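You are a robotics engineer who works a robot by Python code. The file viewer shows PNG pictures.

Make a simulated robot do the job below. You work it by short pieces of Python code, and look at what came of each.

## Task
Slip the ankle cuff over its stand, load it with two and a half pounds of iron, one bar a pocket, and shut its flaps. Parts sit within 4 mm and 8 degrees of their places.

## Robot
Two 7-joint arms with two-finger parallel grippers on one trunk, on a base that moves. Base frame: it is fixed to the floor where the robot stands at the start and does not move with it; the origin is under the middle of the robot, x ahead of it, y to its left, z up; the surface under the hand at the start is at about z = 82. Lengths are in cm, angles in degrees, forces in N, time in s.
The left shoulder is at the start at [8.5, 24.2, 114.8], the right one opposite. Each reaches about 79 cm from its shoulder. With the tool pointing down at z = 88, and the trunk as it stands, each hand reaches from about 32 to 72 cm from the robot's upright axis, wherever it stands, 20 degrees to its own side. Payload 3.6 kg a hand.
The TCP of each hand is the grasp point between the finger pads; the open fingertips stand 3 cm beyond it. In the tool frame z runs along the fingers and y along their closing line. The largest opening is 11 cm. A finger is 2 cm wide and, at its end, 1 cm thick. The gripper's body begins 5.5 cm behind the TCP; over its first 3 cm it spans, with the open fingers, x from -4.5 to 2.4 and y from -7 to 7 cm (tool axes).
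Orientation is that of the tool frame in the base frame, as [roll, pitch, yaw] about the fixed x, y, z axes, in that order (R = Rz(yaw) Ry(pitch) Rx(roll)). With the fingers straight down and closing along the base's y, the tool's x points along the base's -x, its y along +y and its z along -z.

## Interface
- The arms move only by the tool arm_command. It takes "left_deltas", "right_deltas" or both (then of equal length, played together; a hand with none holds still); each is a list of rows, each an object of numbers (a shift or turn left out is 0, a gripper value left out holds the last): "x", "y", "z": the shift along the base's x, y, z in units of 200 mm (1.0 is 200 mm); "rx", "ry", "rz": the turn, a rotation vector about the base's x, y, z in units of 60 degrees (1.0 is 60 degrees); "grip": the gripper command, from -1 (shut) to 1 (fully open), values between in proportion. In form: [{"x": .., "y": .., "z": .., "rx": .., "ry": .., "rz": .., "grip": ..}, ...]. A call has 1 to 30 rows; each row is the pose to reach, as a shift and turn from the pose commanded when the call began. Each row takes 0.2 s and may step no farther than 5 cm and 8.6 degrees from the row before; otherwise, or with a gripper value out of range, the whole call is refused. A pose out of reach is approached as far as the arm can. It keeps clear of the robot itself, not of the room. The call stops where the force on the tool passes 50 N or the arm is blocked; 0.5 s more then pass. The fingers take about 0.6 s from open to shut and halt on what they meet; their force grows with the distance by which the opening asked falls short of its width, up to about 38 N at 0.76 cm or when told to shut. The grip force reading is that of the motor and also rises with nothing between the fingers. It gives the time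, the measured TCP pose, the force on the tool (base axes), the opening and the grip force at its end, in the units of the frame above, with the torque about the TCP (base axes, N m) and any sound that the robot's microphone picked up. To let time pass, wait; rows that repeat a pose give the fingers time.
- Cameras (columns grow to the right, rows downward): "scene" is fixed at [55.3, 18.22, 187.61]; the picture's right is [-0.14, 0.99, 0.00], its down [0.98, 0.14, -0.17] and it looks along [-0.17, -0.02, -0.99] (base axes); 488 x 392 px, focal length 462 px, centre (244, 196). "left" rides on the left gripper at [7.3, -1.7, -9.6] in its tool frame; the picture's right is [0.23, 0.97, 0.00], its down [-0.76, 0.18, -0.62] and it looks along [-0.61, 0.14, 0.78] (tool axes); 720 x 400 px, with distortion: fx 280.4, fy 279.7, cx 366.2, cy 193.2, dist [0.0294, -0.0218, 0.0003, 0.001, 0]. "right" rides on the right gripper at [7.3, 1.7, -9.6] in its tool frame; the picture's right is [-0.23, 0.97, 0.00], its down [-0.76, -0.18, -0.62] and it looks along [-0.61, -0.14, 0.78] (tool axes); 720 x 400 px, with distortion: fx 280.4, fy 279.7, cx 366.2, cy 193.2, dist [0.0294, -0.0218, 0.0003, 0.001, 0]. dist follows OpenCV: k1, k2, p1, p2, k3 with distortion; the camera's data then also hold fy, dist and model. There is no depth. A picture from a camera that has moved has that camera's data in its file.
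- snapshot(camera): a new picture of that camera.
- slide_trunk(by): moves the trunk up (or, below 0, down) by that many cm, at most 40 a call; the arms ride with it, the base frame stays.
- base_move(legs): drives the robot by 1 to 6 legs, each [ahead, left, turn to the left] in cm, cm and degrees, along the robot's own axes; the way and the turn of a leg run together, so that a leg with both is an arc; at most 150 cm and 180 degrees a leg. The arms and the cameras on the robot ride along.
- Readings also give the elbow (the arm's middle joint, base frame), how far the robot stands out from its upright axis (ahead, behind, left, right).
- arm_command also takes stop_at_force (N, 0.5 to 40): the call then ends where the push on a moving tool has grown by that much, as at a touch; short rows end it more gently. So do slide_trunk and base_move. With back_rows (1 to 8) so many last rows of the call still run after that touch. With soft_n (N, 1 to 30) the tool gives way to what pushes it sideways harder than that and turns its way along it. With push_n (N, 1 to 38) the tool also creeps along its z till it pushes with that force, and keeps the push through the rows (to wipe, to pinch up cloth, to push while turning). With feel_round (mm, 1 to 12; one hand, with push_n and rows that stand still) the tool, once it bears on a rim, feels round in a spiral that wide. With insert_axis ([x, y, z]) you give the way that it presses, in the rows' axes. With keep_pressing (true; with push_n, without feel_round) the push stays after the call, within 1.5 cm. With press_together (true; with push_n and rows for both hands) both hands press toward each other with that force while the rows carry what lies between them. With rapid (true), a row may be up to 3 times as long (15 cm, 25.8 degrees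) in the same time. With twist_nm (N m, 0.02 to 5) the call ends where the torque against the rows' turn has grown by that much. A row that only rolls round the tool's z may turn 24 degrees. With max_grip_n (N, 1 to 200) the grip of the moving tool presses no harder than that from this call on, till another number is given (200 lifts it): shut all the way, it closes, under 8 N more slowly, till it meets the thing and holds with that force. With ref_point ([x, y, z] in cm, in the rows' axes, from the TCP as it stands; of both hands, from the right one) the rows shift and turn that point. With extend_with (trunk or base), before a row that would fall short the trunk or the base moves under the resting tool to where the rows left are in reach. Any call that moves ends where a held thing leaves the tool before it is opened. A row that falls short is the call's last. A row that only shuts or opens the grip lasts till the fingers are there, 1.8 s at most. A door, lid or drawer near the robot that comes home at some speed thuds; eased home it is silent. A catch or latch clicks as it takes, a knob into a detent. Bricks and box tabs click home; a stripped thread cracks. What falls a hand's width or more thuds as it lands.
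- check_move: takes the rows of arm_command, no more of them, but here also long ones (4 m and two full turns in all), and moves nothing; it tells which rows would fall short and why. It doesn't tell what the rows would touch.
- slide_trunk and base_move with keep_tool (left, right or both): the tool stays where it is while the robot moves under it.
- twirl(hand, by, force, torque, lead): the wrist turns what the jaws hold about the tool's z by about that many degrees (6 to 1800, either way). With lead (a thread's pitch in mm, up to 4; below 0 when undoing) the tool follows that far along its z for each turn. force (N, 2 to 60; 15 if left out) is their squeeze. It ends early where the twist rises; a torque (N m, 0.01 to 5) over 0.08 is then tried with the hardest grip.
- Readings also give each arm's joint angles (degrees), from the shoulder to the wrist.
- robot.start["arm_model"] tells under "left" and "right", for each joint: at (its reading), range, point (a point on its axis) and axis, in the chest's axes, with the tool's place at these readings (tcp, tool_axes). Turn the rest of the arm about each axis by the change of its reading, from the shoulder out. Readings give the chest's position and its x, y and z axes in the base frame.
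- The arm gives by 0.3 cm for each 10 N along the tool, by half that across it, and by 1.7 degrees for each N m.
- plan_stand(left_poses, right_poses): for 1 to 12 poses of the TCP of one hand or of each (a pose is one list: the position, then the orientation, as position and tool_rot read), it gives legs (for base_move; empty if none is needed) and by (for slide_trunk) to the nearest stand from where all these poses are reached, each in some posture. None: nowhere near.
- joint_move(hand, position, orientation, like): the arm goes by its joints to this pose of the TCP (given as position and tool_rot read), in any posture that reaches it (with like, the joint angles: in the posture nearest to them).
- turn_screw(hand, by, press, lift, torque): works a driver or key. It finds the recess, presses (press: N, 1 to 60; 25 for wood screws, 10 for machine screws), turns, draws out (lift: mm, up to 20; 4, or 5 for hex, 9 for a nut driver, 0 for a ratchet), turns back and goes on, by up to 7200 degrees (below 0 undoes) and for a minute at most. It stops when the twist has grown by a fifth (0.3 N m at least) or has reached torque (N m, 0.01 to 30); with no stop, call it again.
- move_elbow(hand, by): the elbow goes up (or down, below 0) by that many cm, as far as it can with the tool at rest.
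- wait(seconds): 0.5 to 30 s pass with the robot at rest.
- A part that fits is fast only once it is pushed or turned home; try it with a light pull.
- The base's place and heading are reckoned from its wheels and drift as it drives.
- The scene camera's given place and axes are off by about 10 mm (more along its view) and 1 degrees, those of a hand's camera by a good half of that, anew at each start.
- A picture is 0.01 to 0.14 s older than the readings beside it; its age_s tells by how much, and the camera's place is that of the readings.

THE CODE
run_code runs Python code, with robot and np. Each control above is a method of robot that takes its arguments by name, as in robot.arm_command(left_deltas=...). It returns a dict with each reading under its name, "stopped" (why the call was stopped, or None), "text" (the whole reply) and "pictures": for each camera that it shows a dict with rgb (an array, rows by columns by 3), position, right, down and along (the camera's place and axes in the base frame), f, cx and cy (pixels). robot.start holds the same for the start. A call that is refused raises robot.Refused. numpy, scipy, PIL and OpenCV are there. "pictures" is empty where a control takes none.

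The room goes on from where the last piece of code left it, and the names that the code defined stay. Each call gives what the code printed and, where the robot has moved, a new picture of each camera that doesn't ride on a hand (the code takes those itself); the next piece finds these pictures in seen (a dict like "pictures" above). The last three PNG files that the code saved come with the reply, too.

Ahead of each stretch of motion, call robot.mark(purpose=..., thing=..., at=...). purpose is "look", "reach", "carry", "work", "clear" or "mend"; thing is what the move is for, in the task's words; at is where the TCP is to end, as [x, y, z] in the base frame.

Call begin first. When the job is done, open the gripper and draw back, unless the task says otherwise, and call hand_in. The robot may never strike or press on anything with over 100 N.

Request:
begin()

```text
The code runs in /workdir/runs/start0.
clock: 0.0
left_position: [38.69, 40.86, 115.71]
left_tool_rot: [180.0, 0.1, -180.0]
left_contact_force: [0.1, 0.3, -0.2]
left_torque: [-0.05, 0.02, 0.01]
left_opening: 10.99
left_gripper_force: 0.0
left_joint angles: [12.4, 126.5, 9.8, 109.0, 162.1, -106.9, 55.0]
left_elbow: [10.49, 49.27, 134.03]
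right_position: [34.91, -0.46, 112.39]
right_tool_rot: [180.0, 0.0, 180.0]
right_contact_force: [-0.7, 0.0, 0.3]
right_torque: [0.04, 0.0, -0.01]
right_opening: 10.98
right_gripper_force: 0.1
right_joint angles: [128.3, 14.6, -85.6, 110.1, -96.7, 111.0, -119.2]
right_elbow: [35.88, -29.18, 129.5]
trunk travel left (down, up): [-26.5, 49.8]
robot x, y, heading: [0.01, -0.17, 0.2]
stands out: [44.4, 27.4, 56.6, 34.6]
chest position: [6.52, 0.07, 115.08]
chest axes: [[0.9834, 0.0, -0.1813], [0.0, 1.0, -0.0002], [0.1813, 0.0002, 0.9834]]
at 0 s; pictures: scene
```

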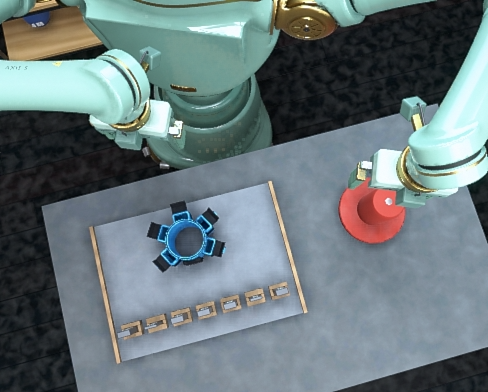

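```python
from PIL import Image
import cv2, json
print(robot.start.keys())
print(robot.start['text'])
print(robot.start['arm_model'])
def save(pic,name,scale=1,crop=None):
    a=pic['rgb'] if isinstance(pic,dict) else pic
    if crop is not None:
        x0,y0,x1,y1=crop; a=a[y0:y1,x0:x1]
    if scale!=1: a=cv2.resize(a,None,fx=scale,fy=scale,interpolation=cv2.INTER_CUBIC)
    Image.fromarray(a).save(name)
s=robot.snapshot(camera='scene'); print(s.keys())
S0=s['pictures']['scene']
print({k:v for k,v in S0.items() if k!='rgb'})
L0=robot.snapshot(camera='left')['pictures']['left']
R0=robot.snapshot(camera='right')['pictures']['right']
print({k:v for k,v in L0.items() if k!='rgb'})
print({k:v for k,v in R0.items() if k!='rgb'})
save(S0,'s.png',4,(80,160,330,375)); save(L0,'l.png',2); save(R0,'r.png',2)
```

```text
dict_keys(['stopped', 'text', 'clock', 'left_position', 'left_tool_rot', 'left_contact_force', 'left_torque', 'left_opening', 'left_gripper_force', 'left_joint angles', 'left_elbow', 'right_position', 'right_tool_rot', 'right_contact_force', 'right_torque', 'right_opening', 'right_gripper_force', 'right_joint angles', 'right_elbow', 'trunk travel left (down, up)', 'robot x, y, heading', 'stands out', 'chest position', 'chest axes', 'pictures', 'arm_model'])
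clock: 0.0
left_position: [38.69, 40.86, 115.71]
left_tool_rot: [180.0, 0.1, -180.0]
left_contact_force: [0.1, 0.3, -0.2]
left_torque: [-0.05, 0.02, 0.01]
left_opening: 10.99
left_gripper_force: 0.0
left_joint angles: [12.4, 126.5, 9.8, 109.0, 162.1, -106.9, 55.0]
left_elbow: [10.49, 49.27, 134.03]
right_position: [34.91, -0.46, 112.39]
right_tool_rot: [180.0, 0.0, 180.0]
right_contact_force: [-0.7, 0.0, 0.3]
right_torque: [0.04, 0.0, -0.01]
right_opening: 10.98
right_gripper_force: 0.1
right_joint angles: [128.3, 14.6, -85.6, 110.1, -96.7, 111.0, -119.2]
right_elbow: [35.88, -29.18, 129.5]
trunk travel left (down, up): [-26.5, 49.8]
robot x, y, heading: [0.01, -0.17, 0.2]
stands out: [44.4, 27.4, 56.6, 34.6]
chest position: [6.52, 0.07, 115.08]
chest axes: [[0.9834, 0.0, -0.1813], [0.0, 1.0, -0.0002], [0.1813, 0.0002, 0.9834]]
{'left': {'at': [12.44, 126.47, 9.76, 108.98, 162.1, -106.89, 54.98], 'range': [[-66.0, 170.0], [-23.0, 147.0], [-147.0, 147.0], [2.0, 144.0], [-164.0, 164.0], [-164.0, 164.0], [-172.0, 172.0]], 'point': [[1.94, 17.35, 0.02], [1.94, 24.15, 0.02], [0.74, 31.68, 5.46], [0.66, 48.94, 19.15], [9.7, 47.78, 22.35], [27.8, 40.79, 25.05], [28.8, 40.79, 19.65]], 'axis': [[0.0, -1.0, -0.0002], [0.9764, 0.0, 0.2158], [0.1283, -0.804, -0.5806], [0.3365, 0.586, -0.7371], [-0.9239, 0.3568, -0.1382], [-0.7879, -0.498, 0.3623], [-0.1823, -0.0006, 0.9832]], 'slides': [False, False, False, False, False, False, False], 'tcp': [31.26, 40.8, 6.37], 'tool_axes': [[-0.9832, -0.0012, -0.1823], [-0.0012, 1.0, 0.0004], [0.1823, 0.0006, -0.9832]]}, 'right': {'at': [128.32, 14.65, -85.57, 110.13, -96.72, 111.02, -119.24], 'range': [[-66.0, 170.0], [-23.0, 147.0], [-147.0, 147.0], [2.0, 144.0], [-164.0, 164.0], [-164.0, 164.0], [-172.0, 172.0]], 'point': [[1.94, -17.39, 0.02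], [1.94, -24.19, 0.01], [9.04, -26.56, 5.63], [26.05, -29.27, 19.37], [27.17, -19.85, 21.21], [24.81, -0.41, 21.16], [25.8, -0.4, 15.75]], 'axis': [[0.0, -1.0, -0.0002], [0.6204, 0.0002, -0.7843], [0.7588, -0.253, 0.6002], [-0.6339, -0.0749, 0.7698], [-0.1205, 0.9927, -0.0026], [-0.653, 0.4229, -0.6282], [0.1805, 0.0003, -0.9836]], 'slides': [False, False, False, False, False, False, False], 'tcp': [28.24, -0.4, 2.47], 'tool_axes': [[-0.9836, -0.0002, -0.1805], [-0.0003, 1.0, 0.0003], [0.1805, 0.0003, -0.9836]]}}
dict_keys(['stopped', 'text', 'taken', 'pictures'])
{'position': array([ 55.3 ,  18.22, 187.61]), 'right': array([-0.1411,  0.99  ,  0.    ]), 'down': array([ 0.9758,  0.1391, -0.1689]), 'along': array([-0.1672, -0.0238, -0.9856]), 'f': 462.2, 'cx': 244.0, 'cy': 196.0, 'age_s': 0.033}
{'position': array([ 31.27,  39.27, 125.25]), 'right': array([-0.2282,  0.9736,  0.0021]), 'down': array([0.7605, 0.1769, 0.6247]), 'along': array([ 0.6078,  0.1442, -0.7809]), 'f': 280.4, 'cx': 366.2, 'cy': 193.2, 'fy': 279.7, 'dist': array([ 0.0294, -0.0218,  0.0003,  0.001 ,  0.    ]), 'model': 'radial', 'age_s': 0.051}
{'position': array([ 27.48,   1.41, 122.02]), 'right': array([ 2.259e-01,  9.742e-01, -8.000e-04]), 'down': array([ 0.7621, -0.1762,  0.6231]), 'along': array([ 0.6068, -0.1414, -0.7822]), 'f': 280.4, 'cx': 366.2, 'cy': 193.2, 'fy': 279.7, 'dist': array([ 0.0294, -0.0218,  0.0003,  0.001 ,  0.    ]), 'model': 'radial', 'age_s': 0.043}
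at 0 s; pictures: s.png, l.png, r.png
```

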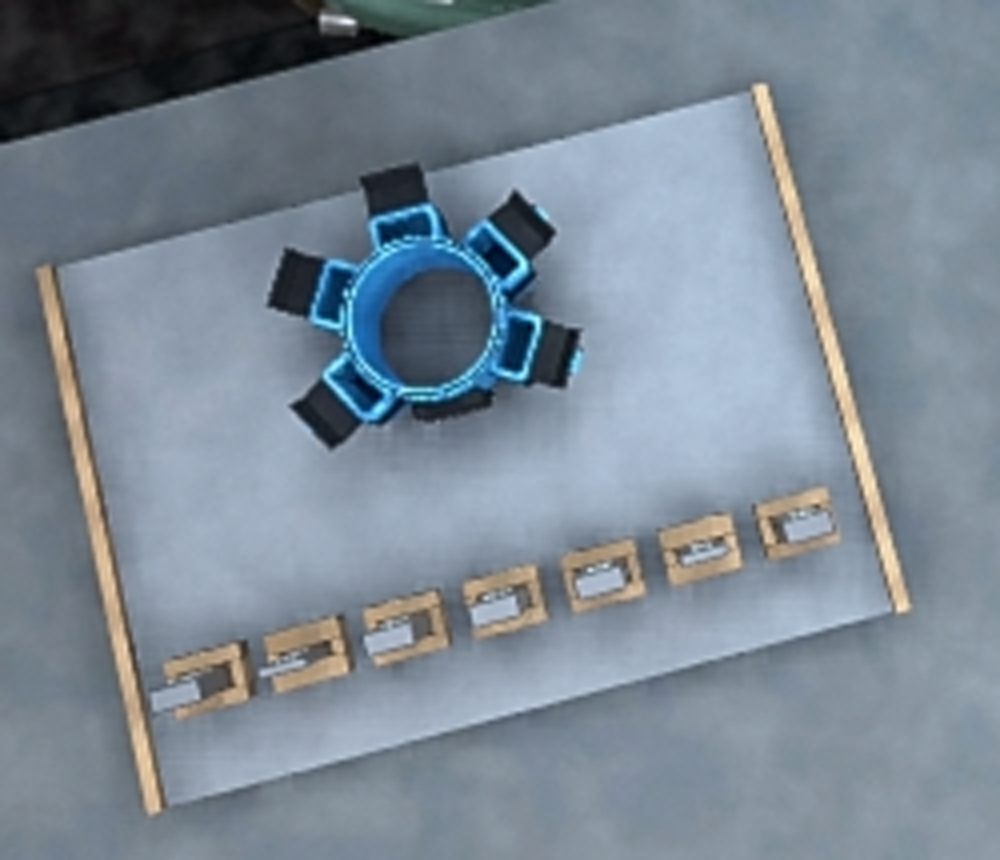

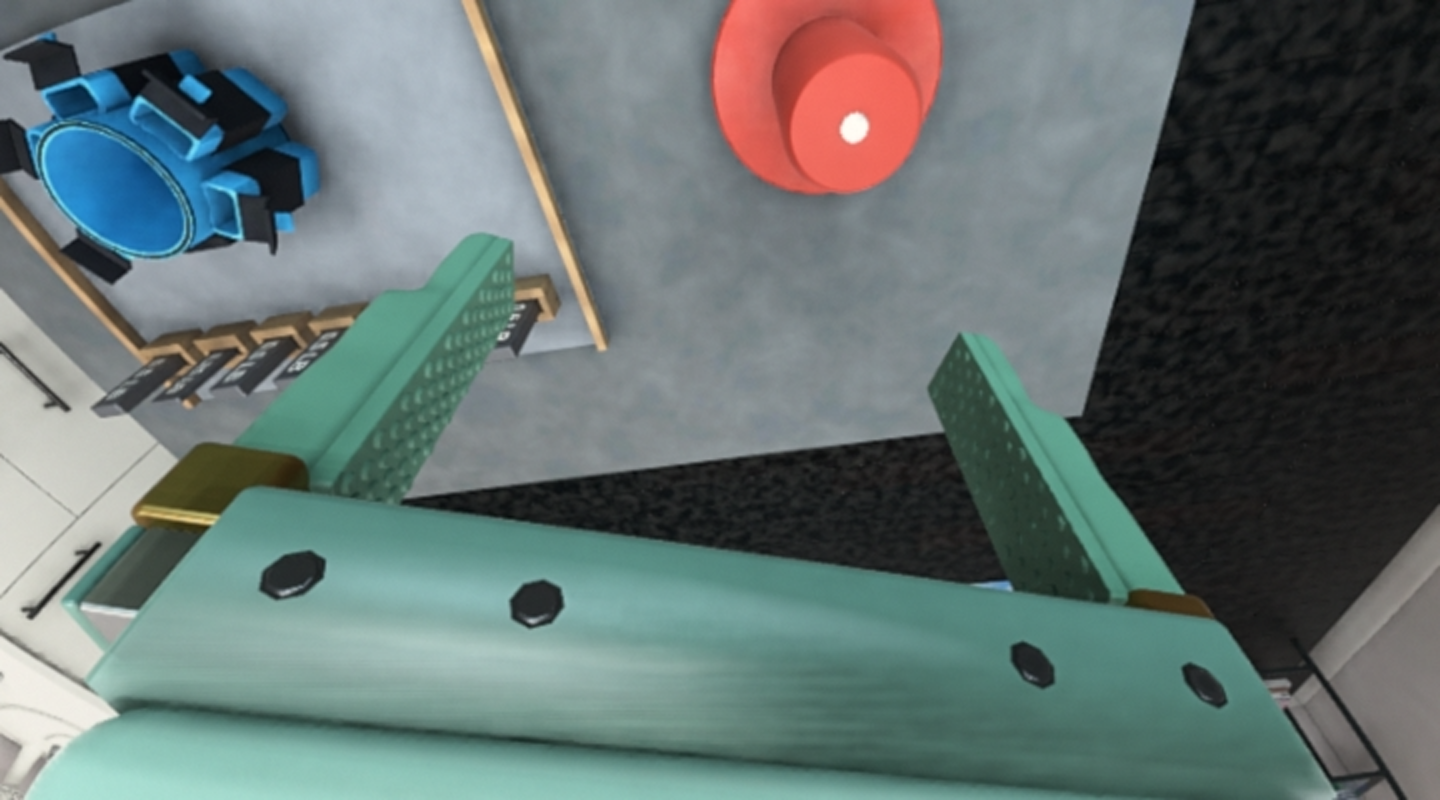

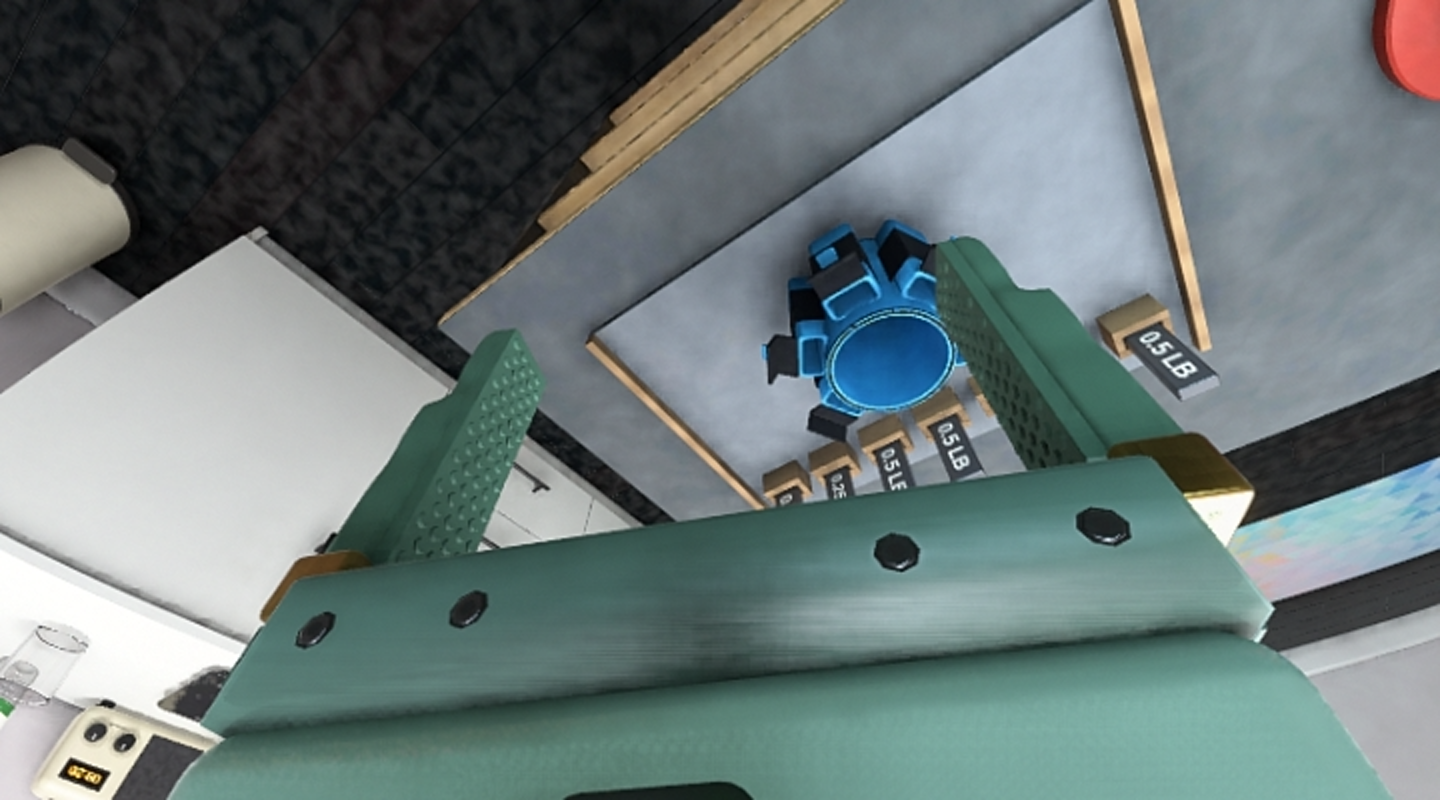

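```python
def avg(cam,n=6):
    ps=[robot.snapshot(camera=cam)['pictures'][cam] for i in range(n)]
    p=dict(ps[-1]); p['rgb']=np.mean([q['rgb'].astype(float) for q in ps],0).round().astype(np.uint8); return p
S0=avg('scene');L0=avg('left');R0=avg('right')
save(L0,'l.png',7,(0,0,180,150)); save(R0,'r.png',7,(365,95,510,260)); save(S0,'s.png',10,(138,192,238,282))
```

```text
at 0 s; pictures: l.png, r.png, s.png
```

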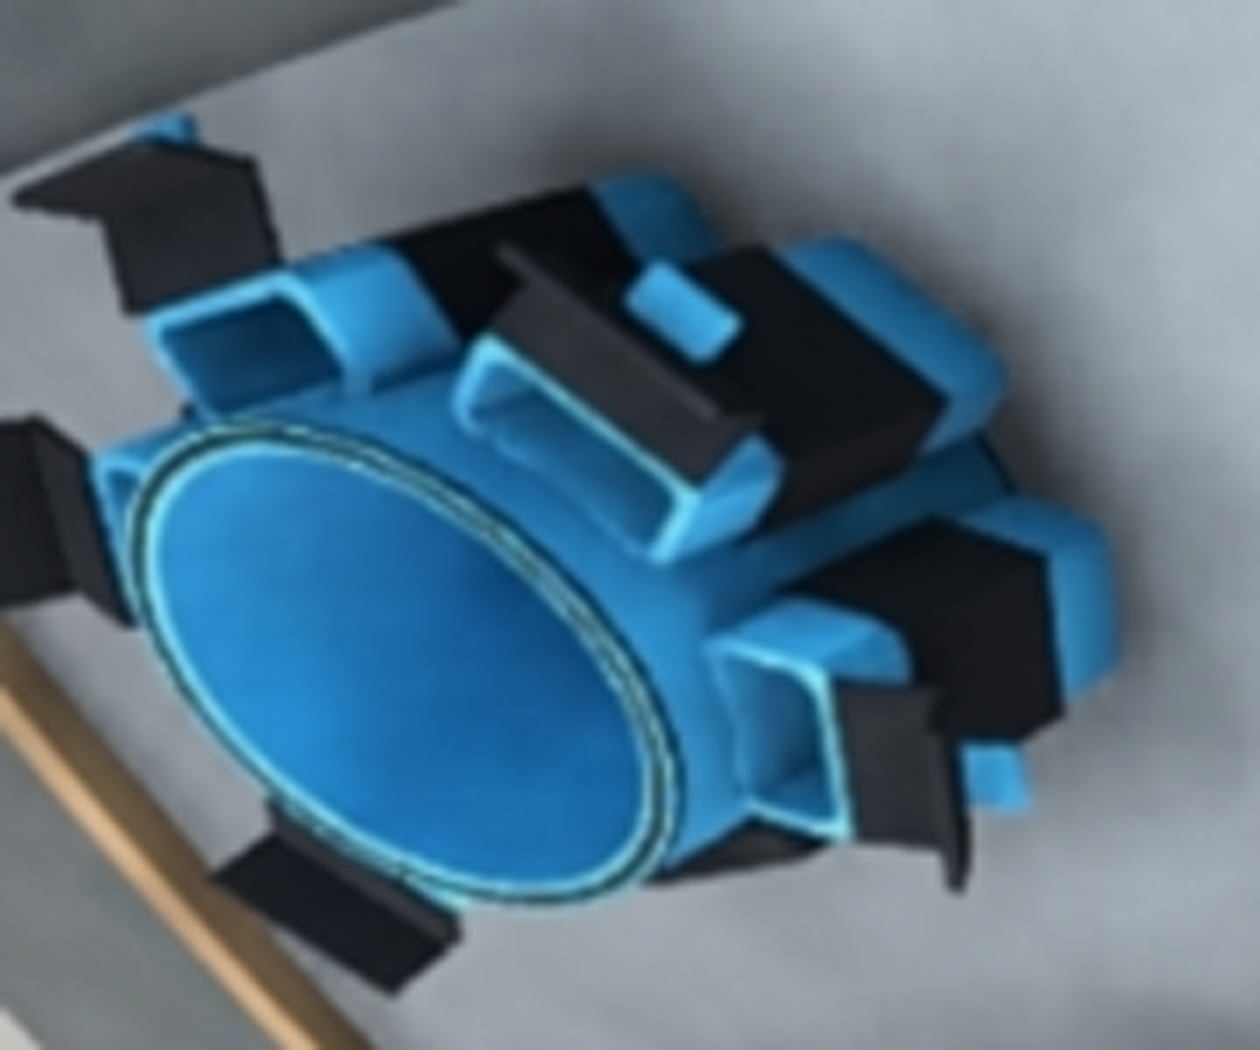

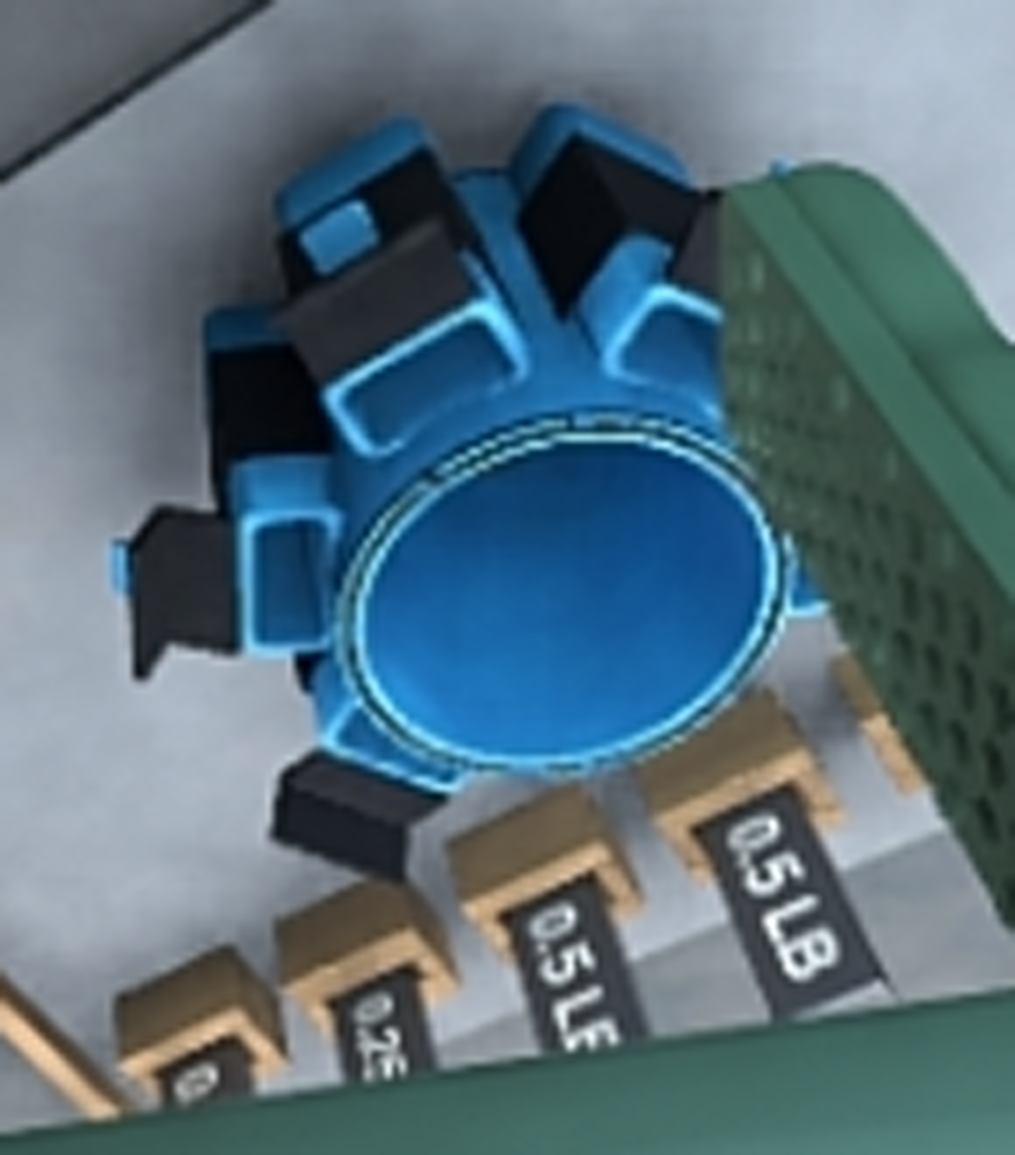

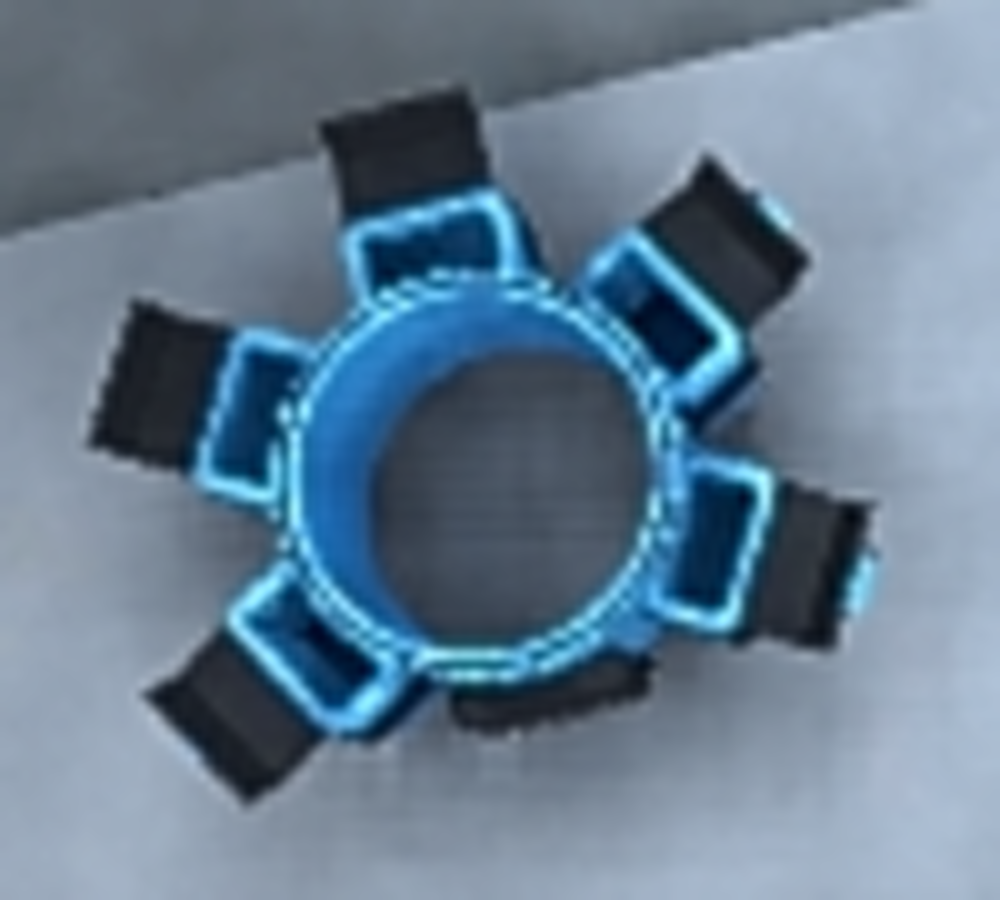

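```python
from scipy.spatial.transform import Rotation as Rot
from scipy.optimize import least_squares
np.set_printoptions(precision=2,suppress=True,linewidth=150)
def Kd(p):
    K=np.array([[p['f'],0,p['cx']],[0,p.get('fy',p['f']),p['cy']],[0,0,1.]]); d=np.array(p.get('dist',np.zeros(5)),float); return K,d
def Rc(p):
    M=np.array([p['right'],p['down'],p['along']],float).T
    u,_,vt=np.linalg.svd(M); return u@vt
def ray(p,uv):
    K,d=Kd(p); n=cv2.undistortPoints(np.array(uv,float).reshape(-1,1,2),K,d).reshape(-1,2)
    v=np.c_[n,np.ones(len(n))]@Rc(p).T; v/=np.linalg.norm(v,axis=1)[:,None]
    return v[0] if np.ndim(uv)==1 else v
def proj(p,X):
    X=np.array(X,float); K,d=Kd(p); Y=(X.reshape(-1,3)-p['position'])@Rc(p)
    uv=cv2.projectPoints(Y,np.zeros(3),np.zeros(3),K,d)[0].reshape(-1,2)
    return uv[0] if X.ndim==1 else uv
def onz(p,uv,z):
    v=ray(p,uv); t=(z-p['position'][2])/v[...,2]; return p['position']+v*np.array(t)[...,None]
def tri(*obs):
    A=np.zeros((3,3));b=np.zeros(3)
    for p,uv in obs:
        v=ray(p,uv);M=np.eye(3)-np.outer(v,v);A+=M;b+=M@p['position']
    X=np.linalg.solve(A,b); return X,[np.round(proj(p,X)-np.array(uv),1) for p,uv in obs]
def c2(uv,scale,o): return (np.array(uv,float)+.5)/scale-.5+np.array(o)
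sl=lambda *uv:c2(uv,7,(0,0)); sr=lambda *uv:c2(uv,7,(365,95)); ss=lambda *uv:c2(uv,10,(138,192))
print('rim ctr',tri((L0,sl(405,662)),(R0,sr(563,597)),(S0,ss(480,475))))
print('rim ctr LR',tri((L0,sl(405,662)),(R0,sr(563,597))))
# tray rail end
print('rail end',tri((L0,c2((602,349),2,(0,0))),(R0,c2((1204,349),2,(0,0))),(S0,c2((902,609),4,(80,160)))))
print('dot',tri((L0,c2((854,127),2,(0,0))),(S0,(388.5,201.5))))
save(S0,'s.png',8,(325,150,435,255)); save(L0,'l.png',6,(340,0,490,110)); save(S0,'r.png',7,(110,270,300,350))
```

```text
rim ctr (array([50.24,  6.15, 92.57]), [array([-7.7, -3. ]), array([-2.8, -0.9]), array([3.6, 3. ])])
rim ctr LR (array([50.7 ,  6.55, 92.21]), [array([-0.1,  0.3]), array([-0. , -0.3])])
rail end (array([61.87, 33.4 , 83.44]), [array([-5.8, -2.6]), array([ 2.2, -2.1]), array([3.3, 3.4])])
dot (array([36.82, 45.77, 96.05]), [array([-8.4, -3.6]), array([4.5, 0.8])])
at 0 s; pictures: s.png, l.png, r.png
```

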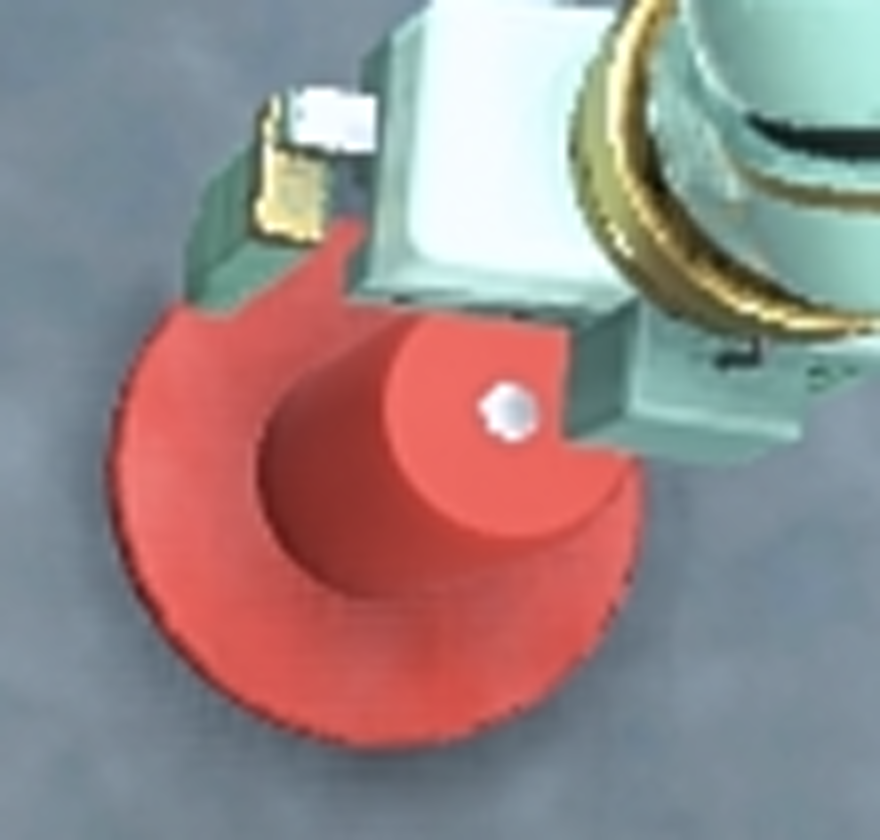

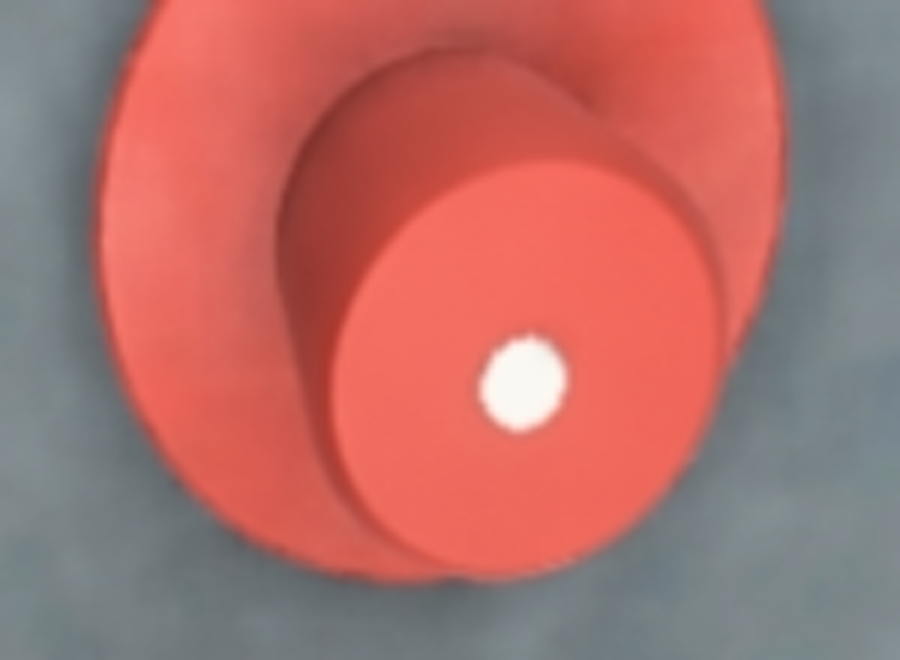

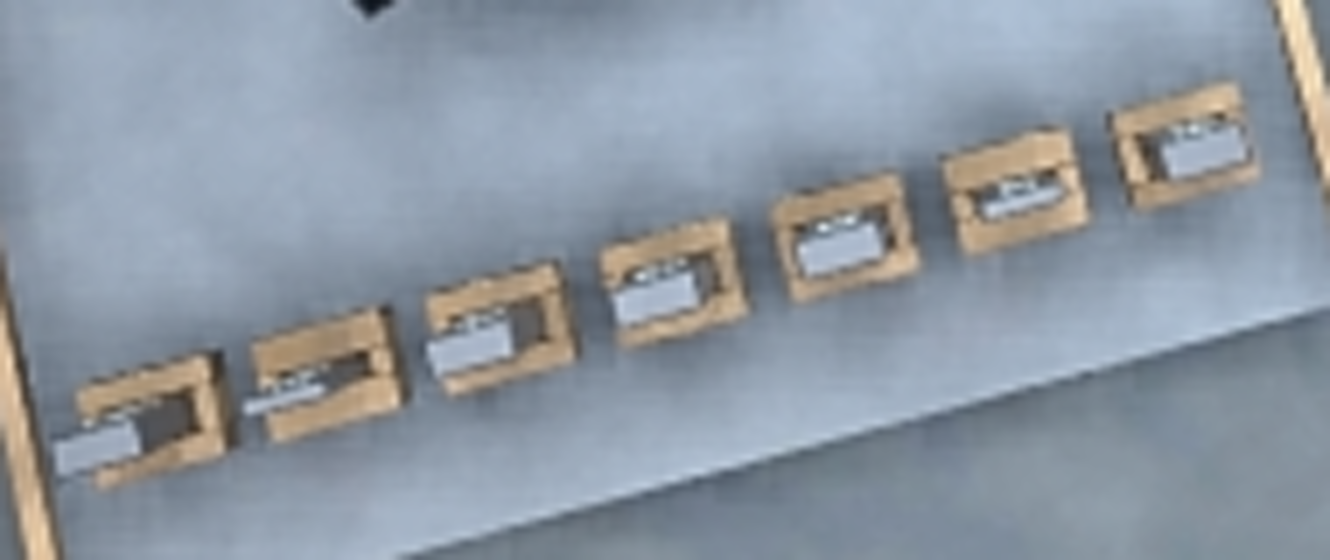

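```python
def toolR(rpy): return Rot.from_euler('xyz',rpy,degrees=True).as_matrix()
st=robot.start
def overlay(p,segs,name,scale=2,crop=None,pts=None):
    a=p['rgb']; o=np.zeros(2)
    if crop is not None:
        x0,y0,x1,y1=crop; a=a[y0:y1,x0:x1]; o=np.array([x0,y0])
    a=cv2.resize(a,None,fx=scale,fy=scale,interpolation=cv2.INTER_CUBIC).copy()
    for sg in segs:
        col=(255,255,0)
        if isinstance(sg,tuple): sg,col=sg
        uv=(proj(p,np.array(sg))-o+.5)*scale-.5
        if np.abs(uv).max()>1e5: continue
        cv2.polylines(a,[np.round(uv*16).astype(np.int32)],False,col,1,cv2.LINE_AA,4)
    Image.fromarray(a).save(name)
def fingers(P,R,op):
    segs=[]
    for s in (1,-1):
        y=s*op/2
        segs.append([P+R@np.array(q) for q in [(1,y,-5.5),(1,y,3),(-1,y,3),(-1,y,-5.5)]])
        segs.append([P+R@np.array(q) for q in [(1,y,3),(1,y+s,3),(-1,y+s,3),(-1,y,3)]])
    return segs
overlay(L0,fingers(np.array(st['left_position']),toolR(st['left_tool_rot']),11),'l.png',4,(150,90,570,320))
overlay(R0,fingers(np.array(st['right_position']),toolR(st['right_tool_rot']),11),'r.png',4,(170,90,590,320))
for uv in [(97,445),(285,393),(470,347),(657,298),(842,250),(1022,203),(1203,152)]:
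    print(onz(S0,c2(uv,7,(110,270)),91))
```

```text
[70.14 -4.24 91.  ]
[67.95  0.87 91.  ]
[65.92  5.95 91.  ]
[63.79 11.1  91.  ]
[61.69 16.22 91.  ]
[59.63 21.23 91.  ]
[57.43 26.27 91.  ]
at 0 s; pictures: l.png, r.png
```

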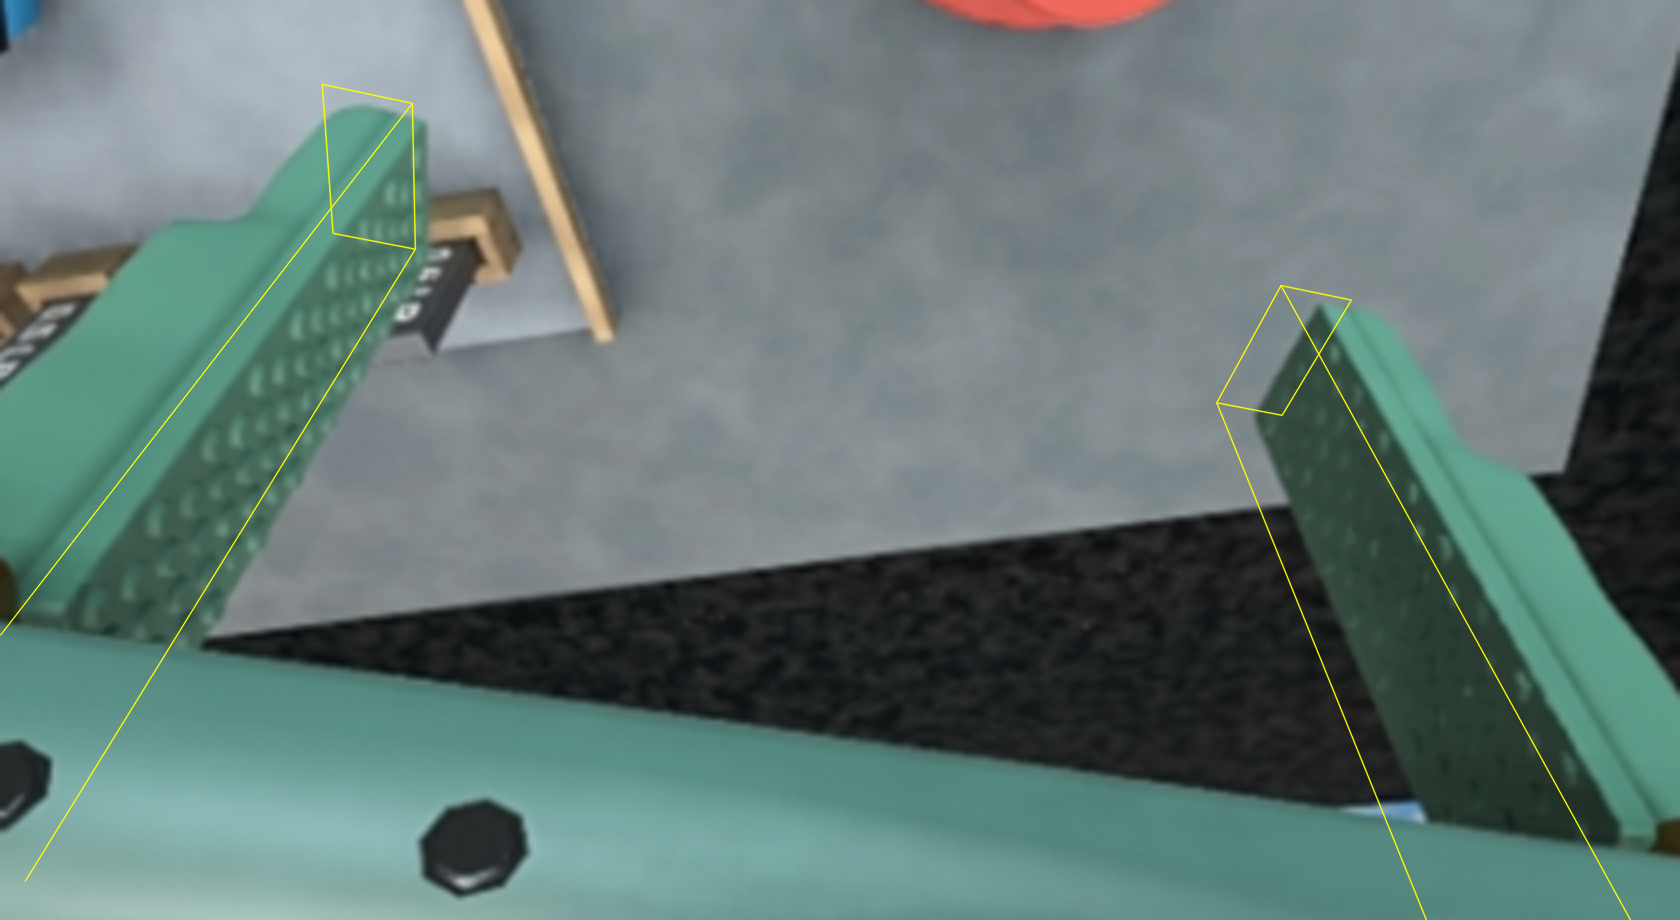

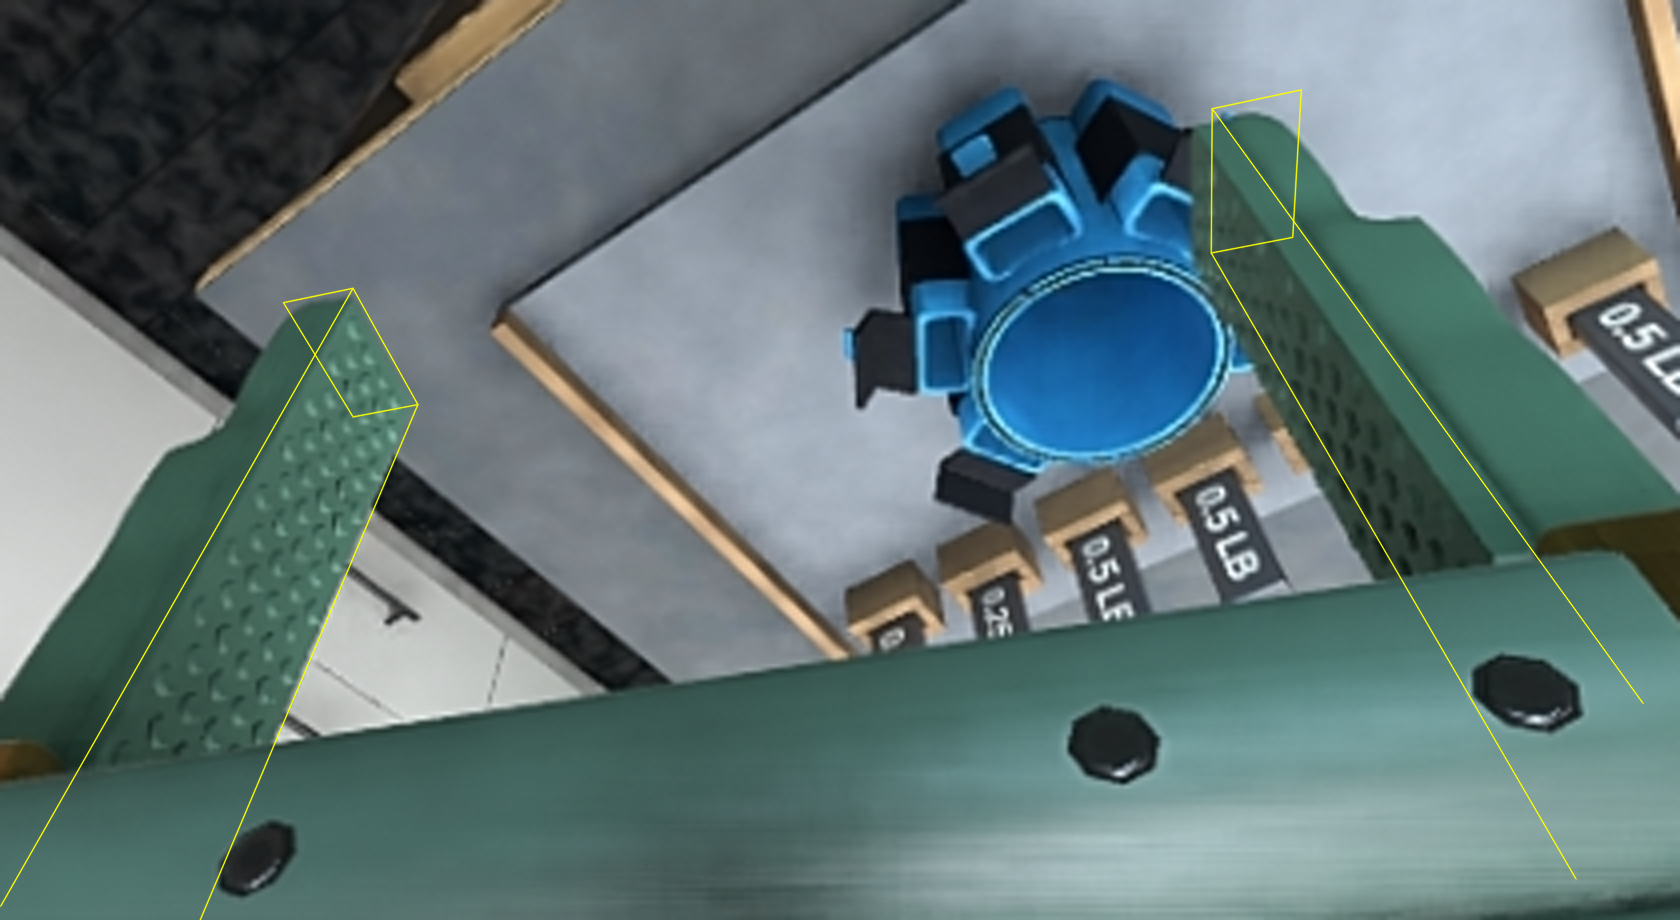

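```python
def Ryaw(yaw,tilt=0,side=0):
    # fingers down; yaw 0: tool x = -X. tilt>0: fingers point toward the heading (away from the camera side)
    return Rot.from_euler('z',yaw,degrees=True).as_matrix()@Rot.from_euler('y',-tilt,degrees=True).as_matrix()@Rot.from_euler('x',side,degrees=True).as_matrix()@np.diag([-1.,1,-1])
def rpy(R): return Rot.from_matrix(R).as_euler('xyz',degrees=True).tolist()
def row(P0,R0_,P,R,g=None):
    d=(np.array(P,float)-P0)/20; rv=Rot.from_matrix(R@R0_.T).as_rotvec(degrees=True)/60
    r=dict(x=d[0],y=d[1],z=d[2],rx=rv[0],ry=rv[1],rz=rv[2]); r={k:float(v) for k,v in r.items()}
    if g is not None: r['grip']=float(g)
    return r
PL=np.array(st['left_position']);RL=toolR(st['left_tool_rot'])
def chk(wps):
    r=robot.check_move(left_deltas=[row(PL,RL,p,R) for p,R in wps]); print(r['text']); return r
r=chk([((50.7,6.5,106),Ryaw(22)),((50.7,6.5,94),Ryaw(22)),((50.7,6.5,110),Ryaw(22)),((37,46,110),Ryaw(22)),((37,46,95),Ryaw(22)),((37,46,105),Ryaw(22)),((58,27,100),Ryaw(22)),((58,27,92),Ryaw(22)),((71,-3.5,104),Ryaw(22)),((71,-3.5,92),Ryaw(22))])
print(r.keys())
for y in (-98,-38,22,82,142):
    chk([((40,46,105),Ryaw(y/2)),((37,46,105),Ryaw(y)),((37,46,95),Ryaw(y))])
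ps=[list(p)+rpy(R) for p,R in [((71,-3.5,104),Ryaw(22)),((71,-3.5,92),Ryaw(22)),((37,46,95),Ryaw(22)),((37,46,110),Ryaw(22))]]
print(robot.plan_stand(left_poses=ps))
```

```text
left hand would fall short: row 1, 2, 3, 4, 9, 10 (row 1: joint 1, 2 at its end (1 is at the shoulder); short by 7.3 cm and 4.0 degrees; no clear posture reaches the last pose from here; it does with the base 10.0 cm ahead and 0.0 to the left and the trunk moved by -15.0; with extend_with the robot looks for a place from which the rows are in reach)
dict_keys(['stopped', 'text', 'left hand would fall short', 'pictures'])
every row is in reach
every row is in reach
every row is in reach
every row is in reach
every row is in reach
{'stopped': None, 'text': 'legs: [[15.0, -22.5, 0.0]]\nby: 0.0', 'legs': [[15.0, -22.5, 0.0]], 'by': 0.0, 'pictures': {}}
at 0 s; pictures: scene
```

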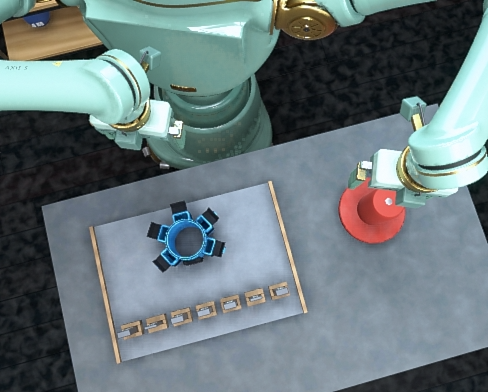

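```python
AM=st['arm_model']
def fk(q,side='left',full=False):
    m=AM[side]; R=np.eye(3); t=np.zeros(3); pts=[];axs=[]
    for i in range(7):
        a=np.array(m['axis'][i]);a=a/np.linalg.norm(a);p=np.array(m['point'][i])
        pts.append(R@p+t);axs.append(R@a)
        Ri=Rot.from_rotvec(a*np.radians(q[i]-m['at'][i])).as_matrix()
        t=R@(p-Ri@p)+t; R=R@Ri
    P=R@np.array(m['tcp'])+t; T=R@np.array(m['tool_axes']).T
    return (P,T,np.array(pts),np.array(axs)) if full else (P,T)
CP=np.array(st['chest position']);CR=np.array(st['chest axes']).T
def fkb(q,side='left',cp=CP,cr=CR):
    P,T,pts,axs=fk(q,side,True); return cp+cr@P,cr@T,cp+pts@cr.T,axs@cr.T
q0=np.array(AM['left']['at']); print(fkb(q0)[:3])
LIM=np.array(AM['left']['range'])
def ik(P,R,q,cp=CP,cr=CR,it=60,side='left',mar=2):
    q=np.array(q,float).copy()
    for k in range(it):
        p,T,pts,axs=fkb(q,side,cp,cr)
        e=np.r_[np.array(P)-p,20*Rot.from_matrix(R@T.T).as_rotvec()]
        if np.linalg.norm(e)<.03: break
        J=np.vstack([np.cross(axs,p-pts).T,20*axs.T])
        free=np.ones(7,bool)
        for _ in range(3):
            Jf=J*free; dq=np.degrees(Jf.T@np.linalg.solve(Jf@Jf.T+1.0*np.eye(6),e))
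            dq*=min(1,15/np.abs(dq).max())
            bad=((q+dq<LIM[:,0]+mar)&(q<=LIM[:,0]+mar+1e-6))|((q+dq>LIM[:,1]-mar)&(q>=LIM[:,1]-mar-1e-6))
            if not (bad&free).any(): break
            free&=~bad
        q=np.clip(q+dq,LIM[:,0]+mar,LIM[:,1]-mar)
    return q,np.linalg.norm(e)
def follow(wps,q,cp,cr,verbose=True):
    p,T,_,_=fkb(q,'left',cp,cr); worst=0
    for P,R in wps:
        P=np.array(P,float); rv=Rot.from_matrix(R@T.T).as_rotvec(); n=int(max(np.linalg.norm(P-p)/6,np.degrees(np.linalg.norm(rv))/15,1))+1
        for i in range(1,n+1):
            q,e=ik(p+(P-p)*i/n,Rot.from_rotvec(rv*i/n).as_matrix()@T,q,cp,cr,it=25)
        p,T=P,R; worst=max(worst,e)
        if verbose: print(P,q.round(0),round(e,2),'elbow',fkb(q,'left',cp,cr)[2][3].round(0))
    return q,worst
print([onz(S0,uv,82) for uv in [(42,206),(437,103)]])
job=[((50.7,6.5,104),Ryaw(22)),((50.7,6.5,94),Ryaw(22)),((50.7,6.5,110),Ryaw(22)),((37,46,110),Ryaw(22)),((37,46,95),Ryaw(22)),((37,46,105),Ryaw(22)),((58,27,100),Ryaw(22)),((58,27,92),Ryaw(22)),((38,51,105),Ryaw(82)),((38,51,95),Ryaw(82)),((71,-3.5,104),Ryaw(22)),((71,-3.5,92),Ryaw(22)),((41,43,105),Ryaw(-38)),((41,43,95),Ryaw(-38))]
for b in [(7.5,-18.5),(12,-20),(15,-22.5)]:
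    print(b); follow(job,q0,CP+np.array([b[0],b[1],0]),CR)
```

```text
(array([ 38.42,  40.87, 115.67]), array([[-1., -0.,  0.],
       [-0.,  1.,  0.],
       [-0.,  0., -1.]]), array([[  8.43,  17.42, 114.74],
       [  8.43,  24.22, 114.74],
       [  8.24,  31.75, 120.31],
       [ 10.64,  49.01, 133.78],
       [ 20.11,  47.85, 135.29],
       [ 38.4 ,  40.87, 134.67],
       [ 38.4 ,  40.86, 129.17]]))
[array([ 46.29, -30.19,  82.  ]), array([ 8.42, 58.35, 82.  ])]
(7.5, -18.5)
[ 50.7   6.5 104. ] [-18. 145.  26. 119. 148. -68.  85.] 0.02 elbow [ 31.  23. 137.]
[50.7  6.5 94. ] [-33. 145.  25. 121. 127. -54.  91.] 0.0 elbow [ 36.  23. 132.]
[ 50.7   6.5 110. ] [-13. 144.  30. 114. 158. -81.  86.] 0.0 elbow [ 28.  23. 138.]
[ 37.  46. 110.] [  54.  112.  -37.   87.  148. -122.   48.] 0.02 elbow [ 11.  35. 124.]
[37. 46. 95.] [ 67. 109. -70.  93. 127. -93.  35.] 0.0 elbow [ 10.  36. 120.]
[ 37.  46. 105.] [  65.  110.  -51.   91.  140. -116.   45.] 0.01 elbow [ 10.  36. 121.]
[ 58.  27. 100.] [  70.   61.  -38.   88.  135. -150.  101.] 0.02 elbow [ 32.  32. 108.]
[58. 27. 92.] [  53.   56.  -26.   88.  117. -141.   90.] 0.0 elbow [ 31.  31. 103.]
[ 38.  51. 105.] [  34.  113.  -37.   75.  145. -102.   86.] 0.03 elbow [ 14.  35. 125.]
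[38. 51. 95.] [ 39. 107. -51.  78. 135. -87.  81.] 0.0 elbow [ 14.  36. 122.]
[ 71.   -3.5 104. ] [  90.    7.  -42.   52.  122. -162.  124.] 0.01 elbow [ 47.   8. 111.]
[71.  -3.5 92. ] [  73.    3.  -28.   55.   87. -146.  103.] 0.0 elbow [ 45.   6. 103.]
[ 41.  43. 105.] [ -18.   80.   56.   92.  153. -162.   27.] 0.0 elbow [ 16.  37. 111.]
[41. 43. 95.] [  -3.   65.   40.   95.  130. -154.   15.] 0.02 elbow [ 16.  35. 103.]
(12, -20)
[ 50.7   6.5 104. ] [-10. 141.  21. 128. 145. -67.  86.] 0.0 elbow [ 32.  23. 137.]
[50.7  6.5 94. ] [-26. 144.  17. 131. 122. -49.  93.] 0.01 elbow [ 38.  22. 134.]
[ 50.7   6.5 110. ] [ -2. 143.  22. 124. 158. -77.  83.] 0.0 elbow [ 29.  22. 139.]
[ 37.  46. 110.] [  58.  120.  -47.   88.  149. -117.   38.] 0.02 elbow [ 12.  32. 126.]
[37. 46. 95.] [ 72. 115. -77.  95. 128. -91.  29.] 0.0 elbow [ 12.  34. 120.]
[ 37.  46. 105.] [  67.  117.  -58.   92.  141. -111.   37.] 0.0 elbow [ 11.  33. 123.]
[ 58.  27. 100.] [  61.   70.  -32.   97.  137. -146.   99.] 0.0 elbow [ 32.  33. 109.]
[58. 27. 92.] [  43.   65.  -21.   97.  120. -134.   87.] 0.0 elbow [ 30.  32. 104.]
[ 38.  51. 105.] [ 34. 121. -49.  76. 151. -93.  73.] 0.02 elbow [ 17.  32. 129.]
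[38. 51. 95.] [ 37. 114. -60.  79. 141. -78.  70.] 0.0 elbow [ 17.  34. 124.]
[ 71.   -3.5 104. ] [ -64.  145.   81.   85.  134. -102.  103.] 3.39 elbow [ 47.  20. 122.]
[71.  -3.5 92. ] [-64. 145.  61.  91. 123. -73.  93.] 4.59 elbow [ 47.  20. 121.]
[ 41.  43. 105.] [ -42.   75.   81.   95.  155. -162.   23.] 0.03 elbow [ 16.  35. 111.]
[41. 43. 95.] [ -19.   63.   55.   98.  130. -151.    9.] 0.02 elbow [ 16.  33. 103.]
(15, -22.5)
[ 50.7   6.5 104. ] [ -2. 135.  15. 134. 142. -70.  87.] 0.02 elbow [ 31.  23. 136.]
[50.7  6.5 94. ] [-21. 135.  13. 137. 116. -53.  96.] 0.01 elbow [ 38.  23. 133.]
[ 50.7   6.5 110. ] [  6. 138.  16. 129. 157. -80.  83.] 0.01 elbow [ 28.  22. 138.]
[ 37.  46. 110.] [  62.  121.  -51.   84.  148. -119.   33.] 0.02 elbow [ 13.  30. 125.]
[37. 46. 95.] [ 78. 117. -82.  91. 128. -93.  23.] 0.0 elbow [ 13.  31. 120.]
[ 37.  46. 105.] [  71.  119.  -62.   88.  140. -113.   31.] 0.0 elbow [ 13.  30. 122.]
[ 58.  27. 100.] [  59.   80.  -35.  100.  134. -133.   87.] 0.01 elbow [ 30.  32. 112.]
[58. 27. 92.] [  45.   80.  -34.  100.  119. -113.   75.] 0.0 elbow [ 30.  32. 110.]
[ 38.  51. 105.] [ 39. 120. -54.  71. 151. -96.  69.] 0.02 elbow [ 18.  30. 127.]
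[38. 51. 95.] [ 44. 113. -67.  74. 142. -80.  64.] 0.0 elbow [ 19.  31. 124.]
[ 71.   -3.5 104. ] [ -64.  145.   81.   86.  138. -110.  107.] 0.57 elbow [ 50.  17. 122.]
[71.  -3.5 92. ] [-64. 145.  61.  91. 125. -79.  95.] 1.79 elbow [ 50.  18. 121.]
[ 41.  43. 105.] [ -49.   72.   88.   92.  153. -162.   16.] 0.01 elbow [ 17.  32. 111.]
[41. 43. 95.] [ -23.   61.   62.   95.  130. -152.    3.] 0.02 elbow [ 17.  30. 103.]
at 0 s; pictures: none, as the robot has not moved
```

```python
def chkb(wps,b):
    Rb=Rot.from_euler('z',b[2],degrees=True).as_matrix(); t=np.array([b[0],b[1],0])
    try:
        r=robot.check_move(left_deltas=[row(PL,RL,Rb.T@(np.array(p)-t),Rb.T@R) for p,R in wps]); print(b,r['text'])
    except robot.Refused as e: print(b,'refused',e)
C=np.array([50.7,6.5]);ST=np.array([37.3,46.3])
def pk(a,r=4.8): return ST+r*np.array([np.cos(np.radians(a)),np.sin(np.radians(a))])
bars=np.array([[70.6,-3.6],[66.4,6.5],[64.3,11.6],[62.2,16.8],[57.9,26.8]])
def cyc(b,a,yaw): return [((*bars[b],101),Ryaw(22)),((*bars[b],92),Ryaw(22)),((*bars[b],101),Ryaw(22)),((*pk(a),108),Ryaw(yaw)),((*pk(a),95),Ryaw(yaw)),((*pk(a),102),Ryaw(yaw))]
j1=[((*C,104),Ryaw(22)),((*C,94),Ryaw(22)),((*C,110),Ryaw(22)),((*ST,110),Ryaw(22)),((*ST,95),Ryaw(22)),((*ST,105),Ryaw(22))]
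for b in [(7.5,-18.5,0),(10,-20,0),(10,-24,0),(12,-25,0),(8,-15,-10),(10,-20,-10),(8,-12,-15)]:
    chkb(j1+cyc(0,202,22)+cyc(1,262,82),b)
    chkb(j1+cyc(4,142,-38)+cyc(3,82,82)+cyc(2,322,-38),b)
```

```text
(7.5, -18.5, 0) refused row 17 goes too far
(7.5, -18.5, 0) refused row 21 goes too far
(10, -20, 0) refused row 18 goes too far
(10, -20, 0) refused row 21 goes too far
(10, -24, 0) refused row 18 goes too far
(10, -24, 0) refused row 22 goes too far
(12, -25, 0) refused row 18 goes too far
(12, -25, 0) refused row 22 goes too far
(8, -15, -10) refused row 18 goes too far
(8, -15, -10) refused row 22 goes too far
(10, -20, -10) refused row 18 goes too far
(10, -20, -10) refused row 22 goes too far
(8, -12, -15) refused row 18 goes too far
(8, -12, -15) refused row 22 goes too far
at 0 s; pictures: scene
```

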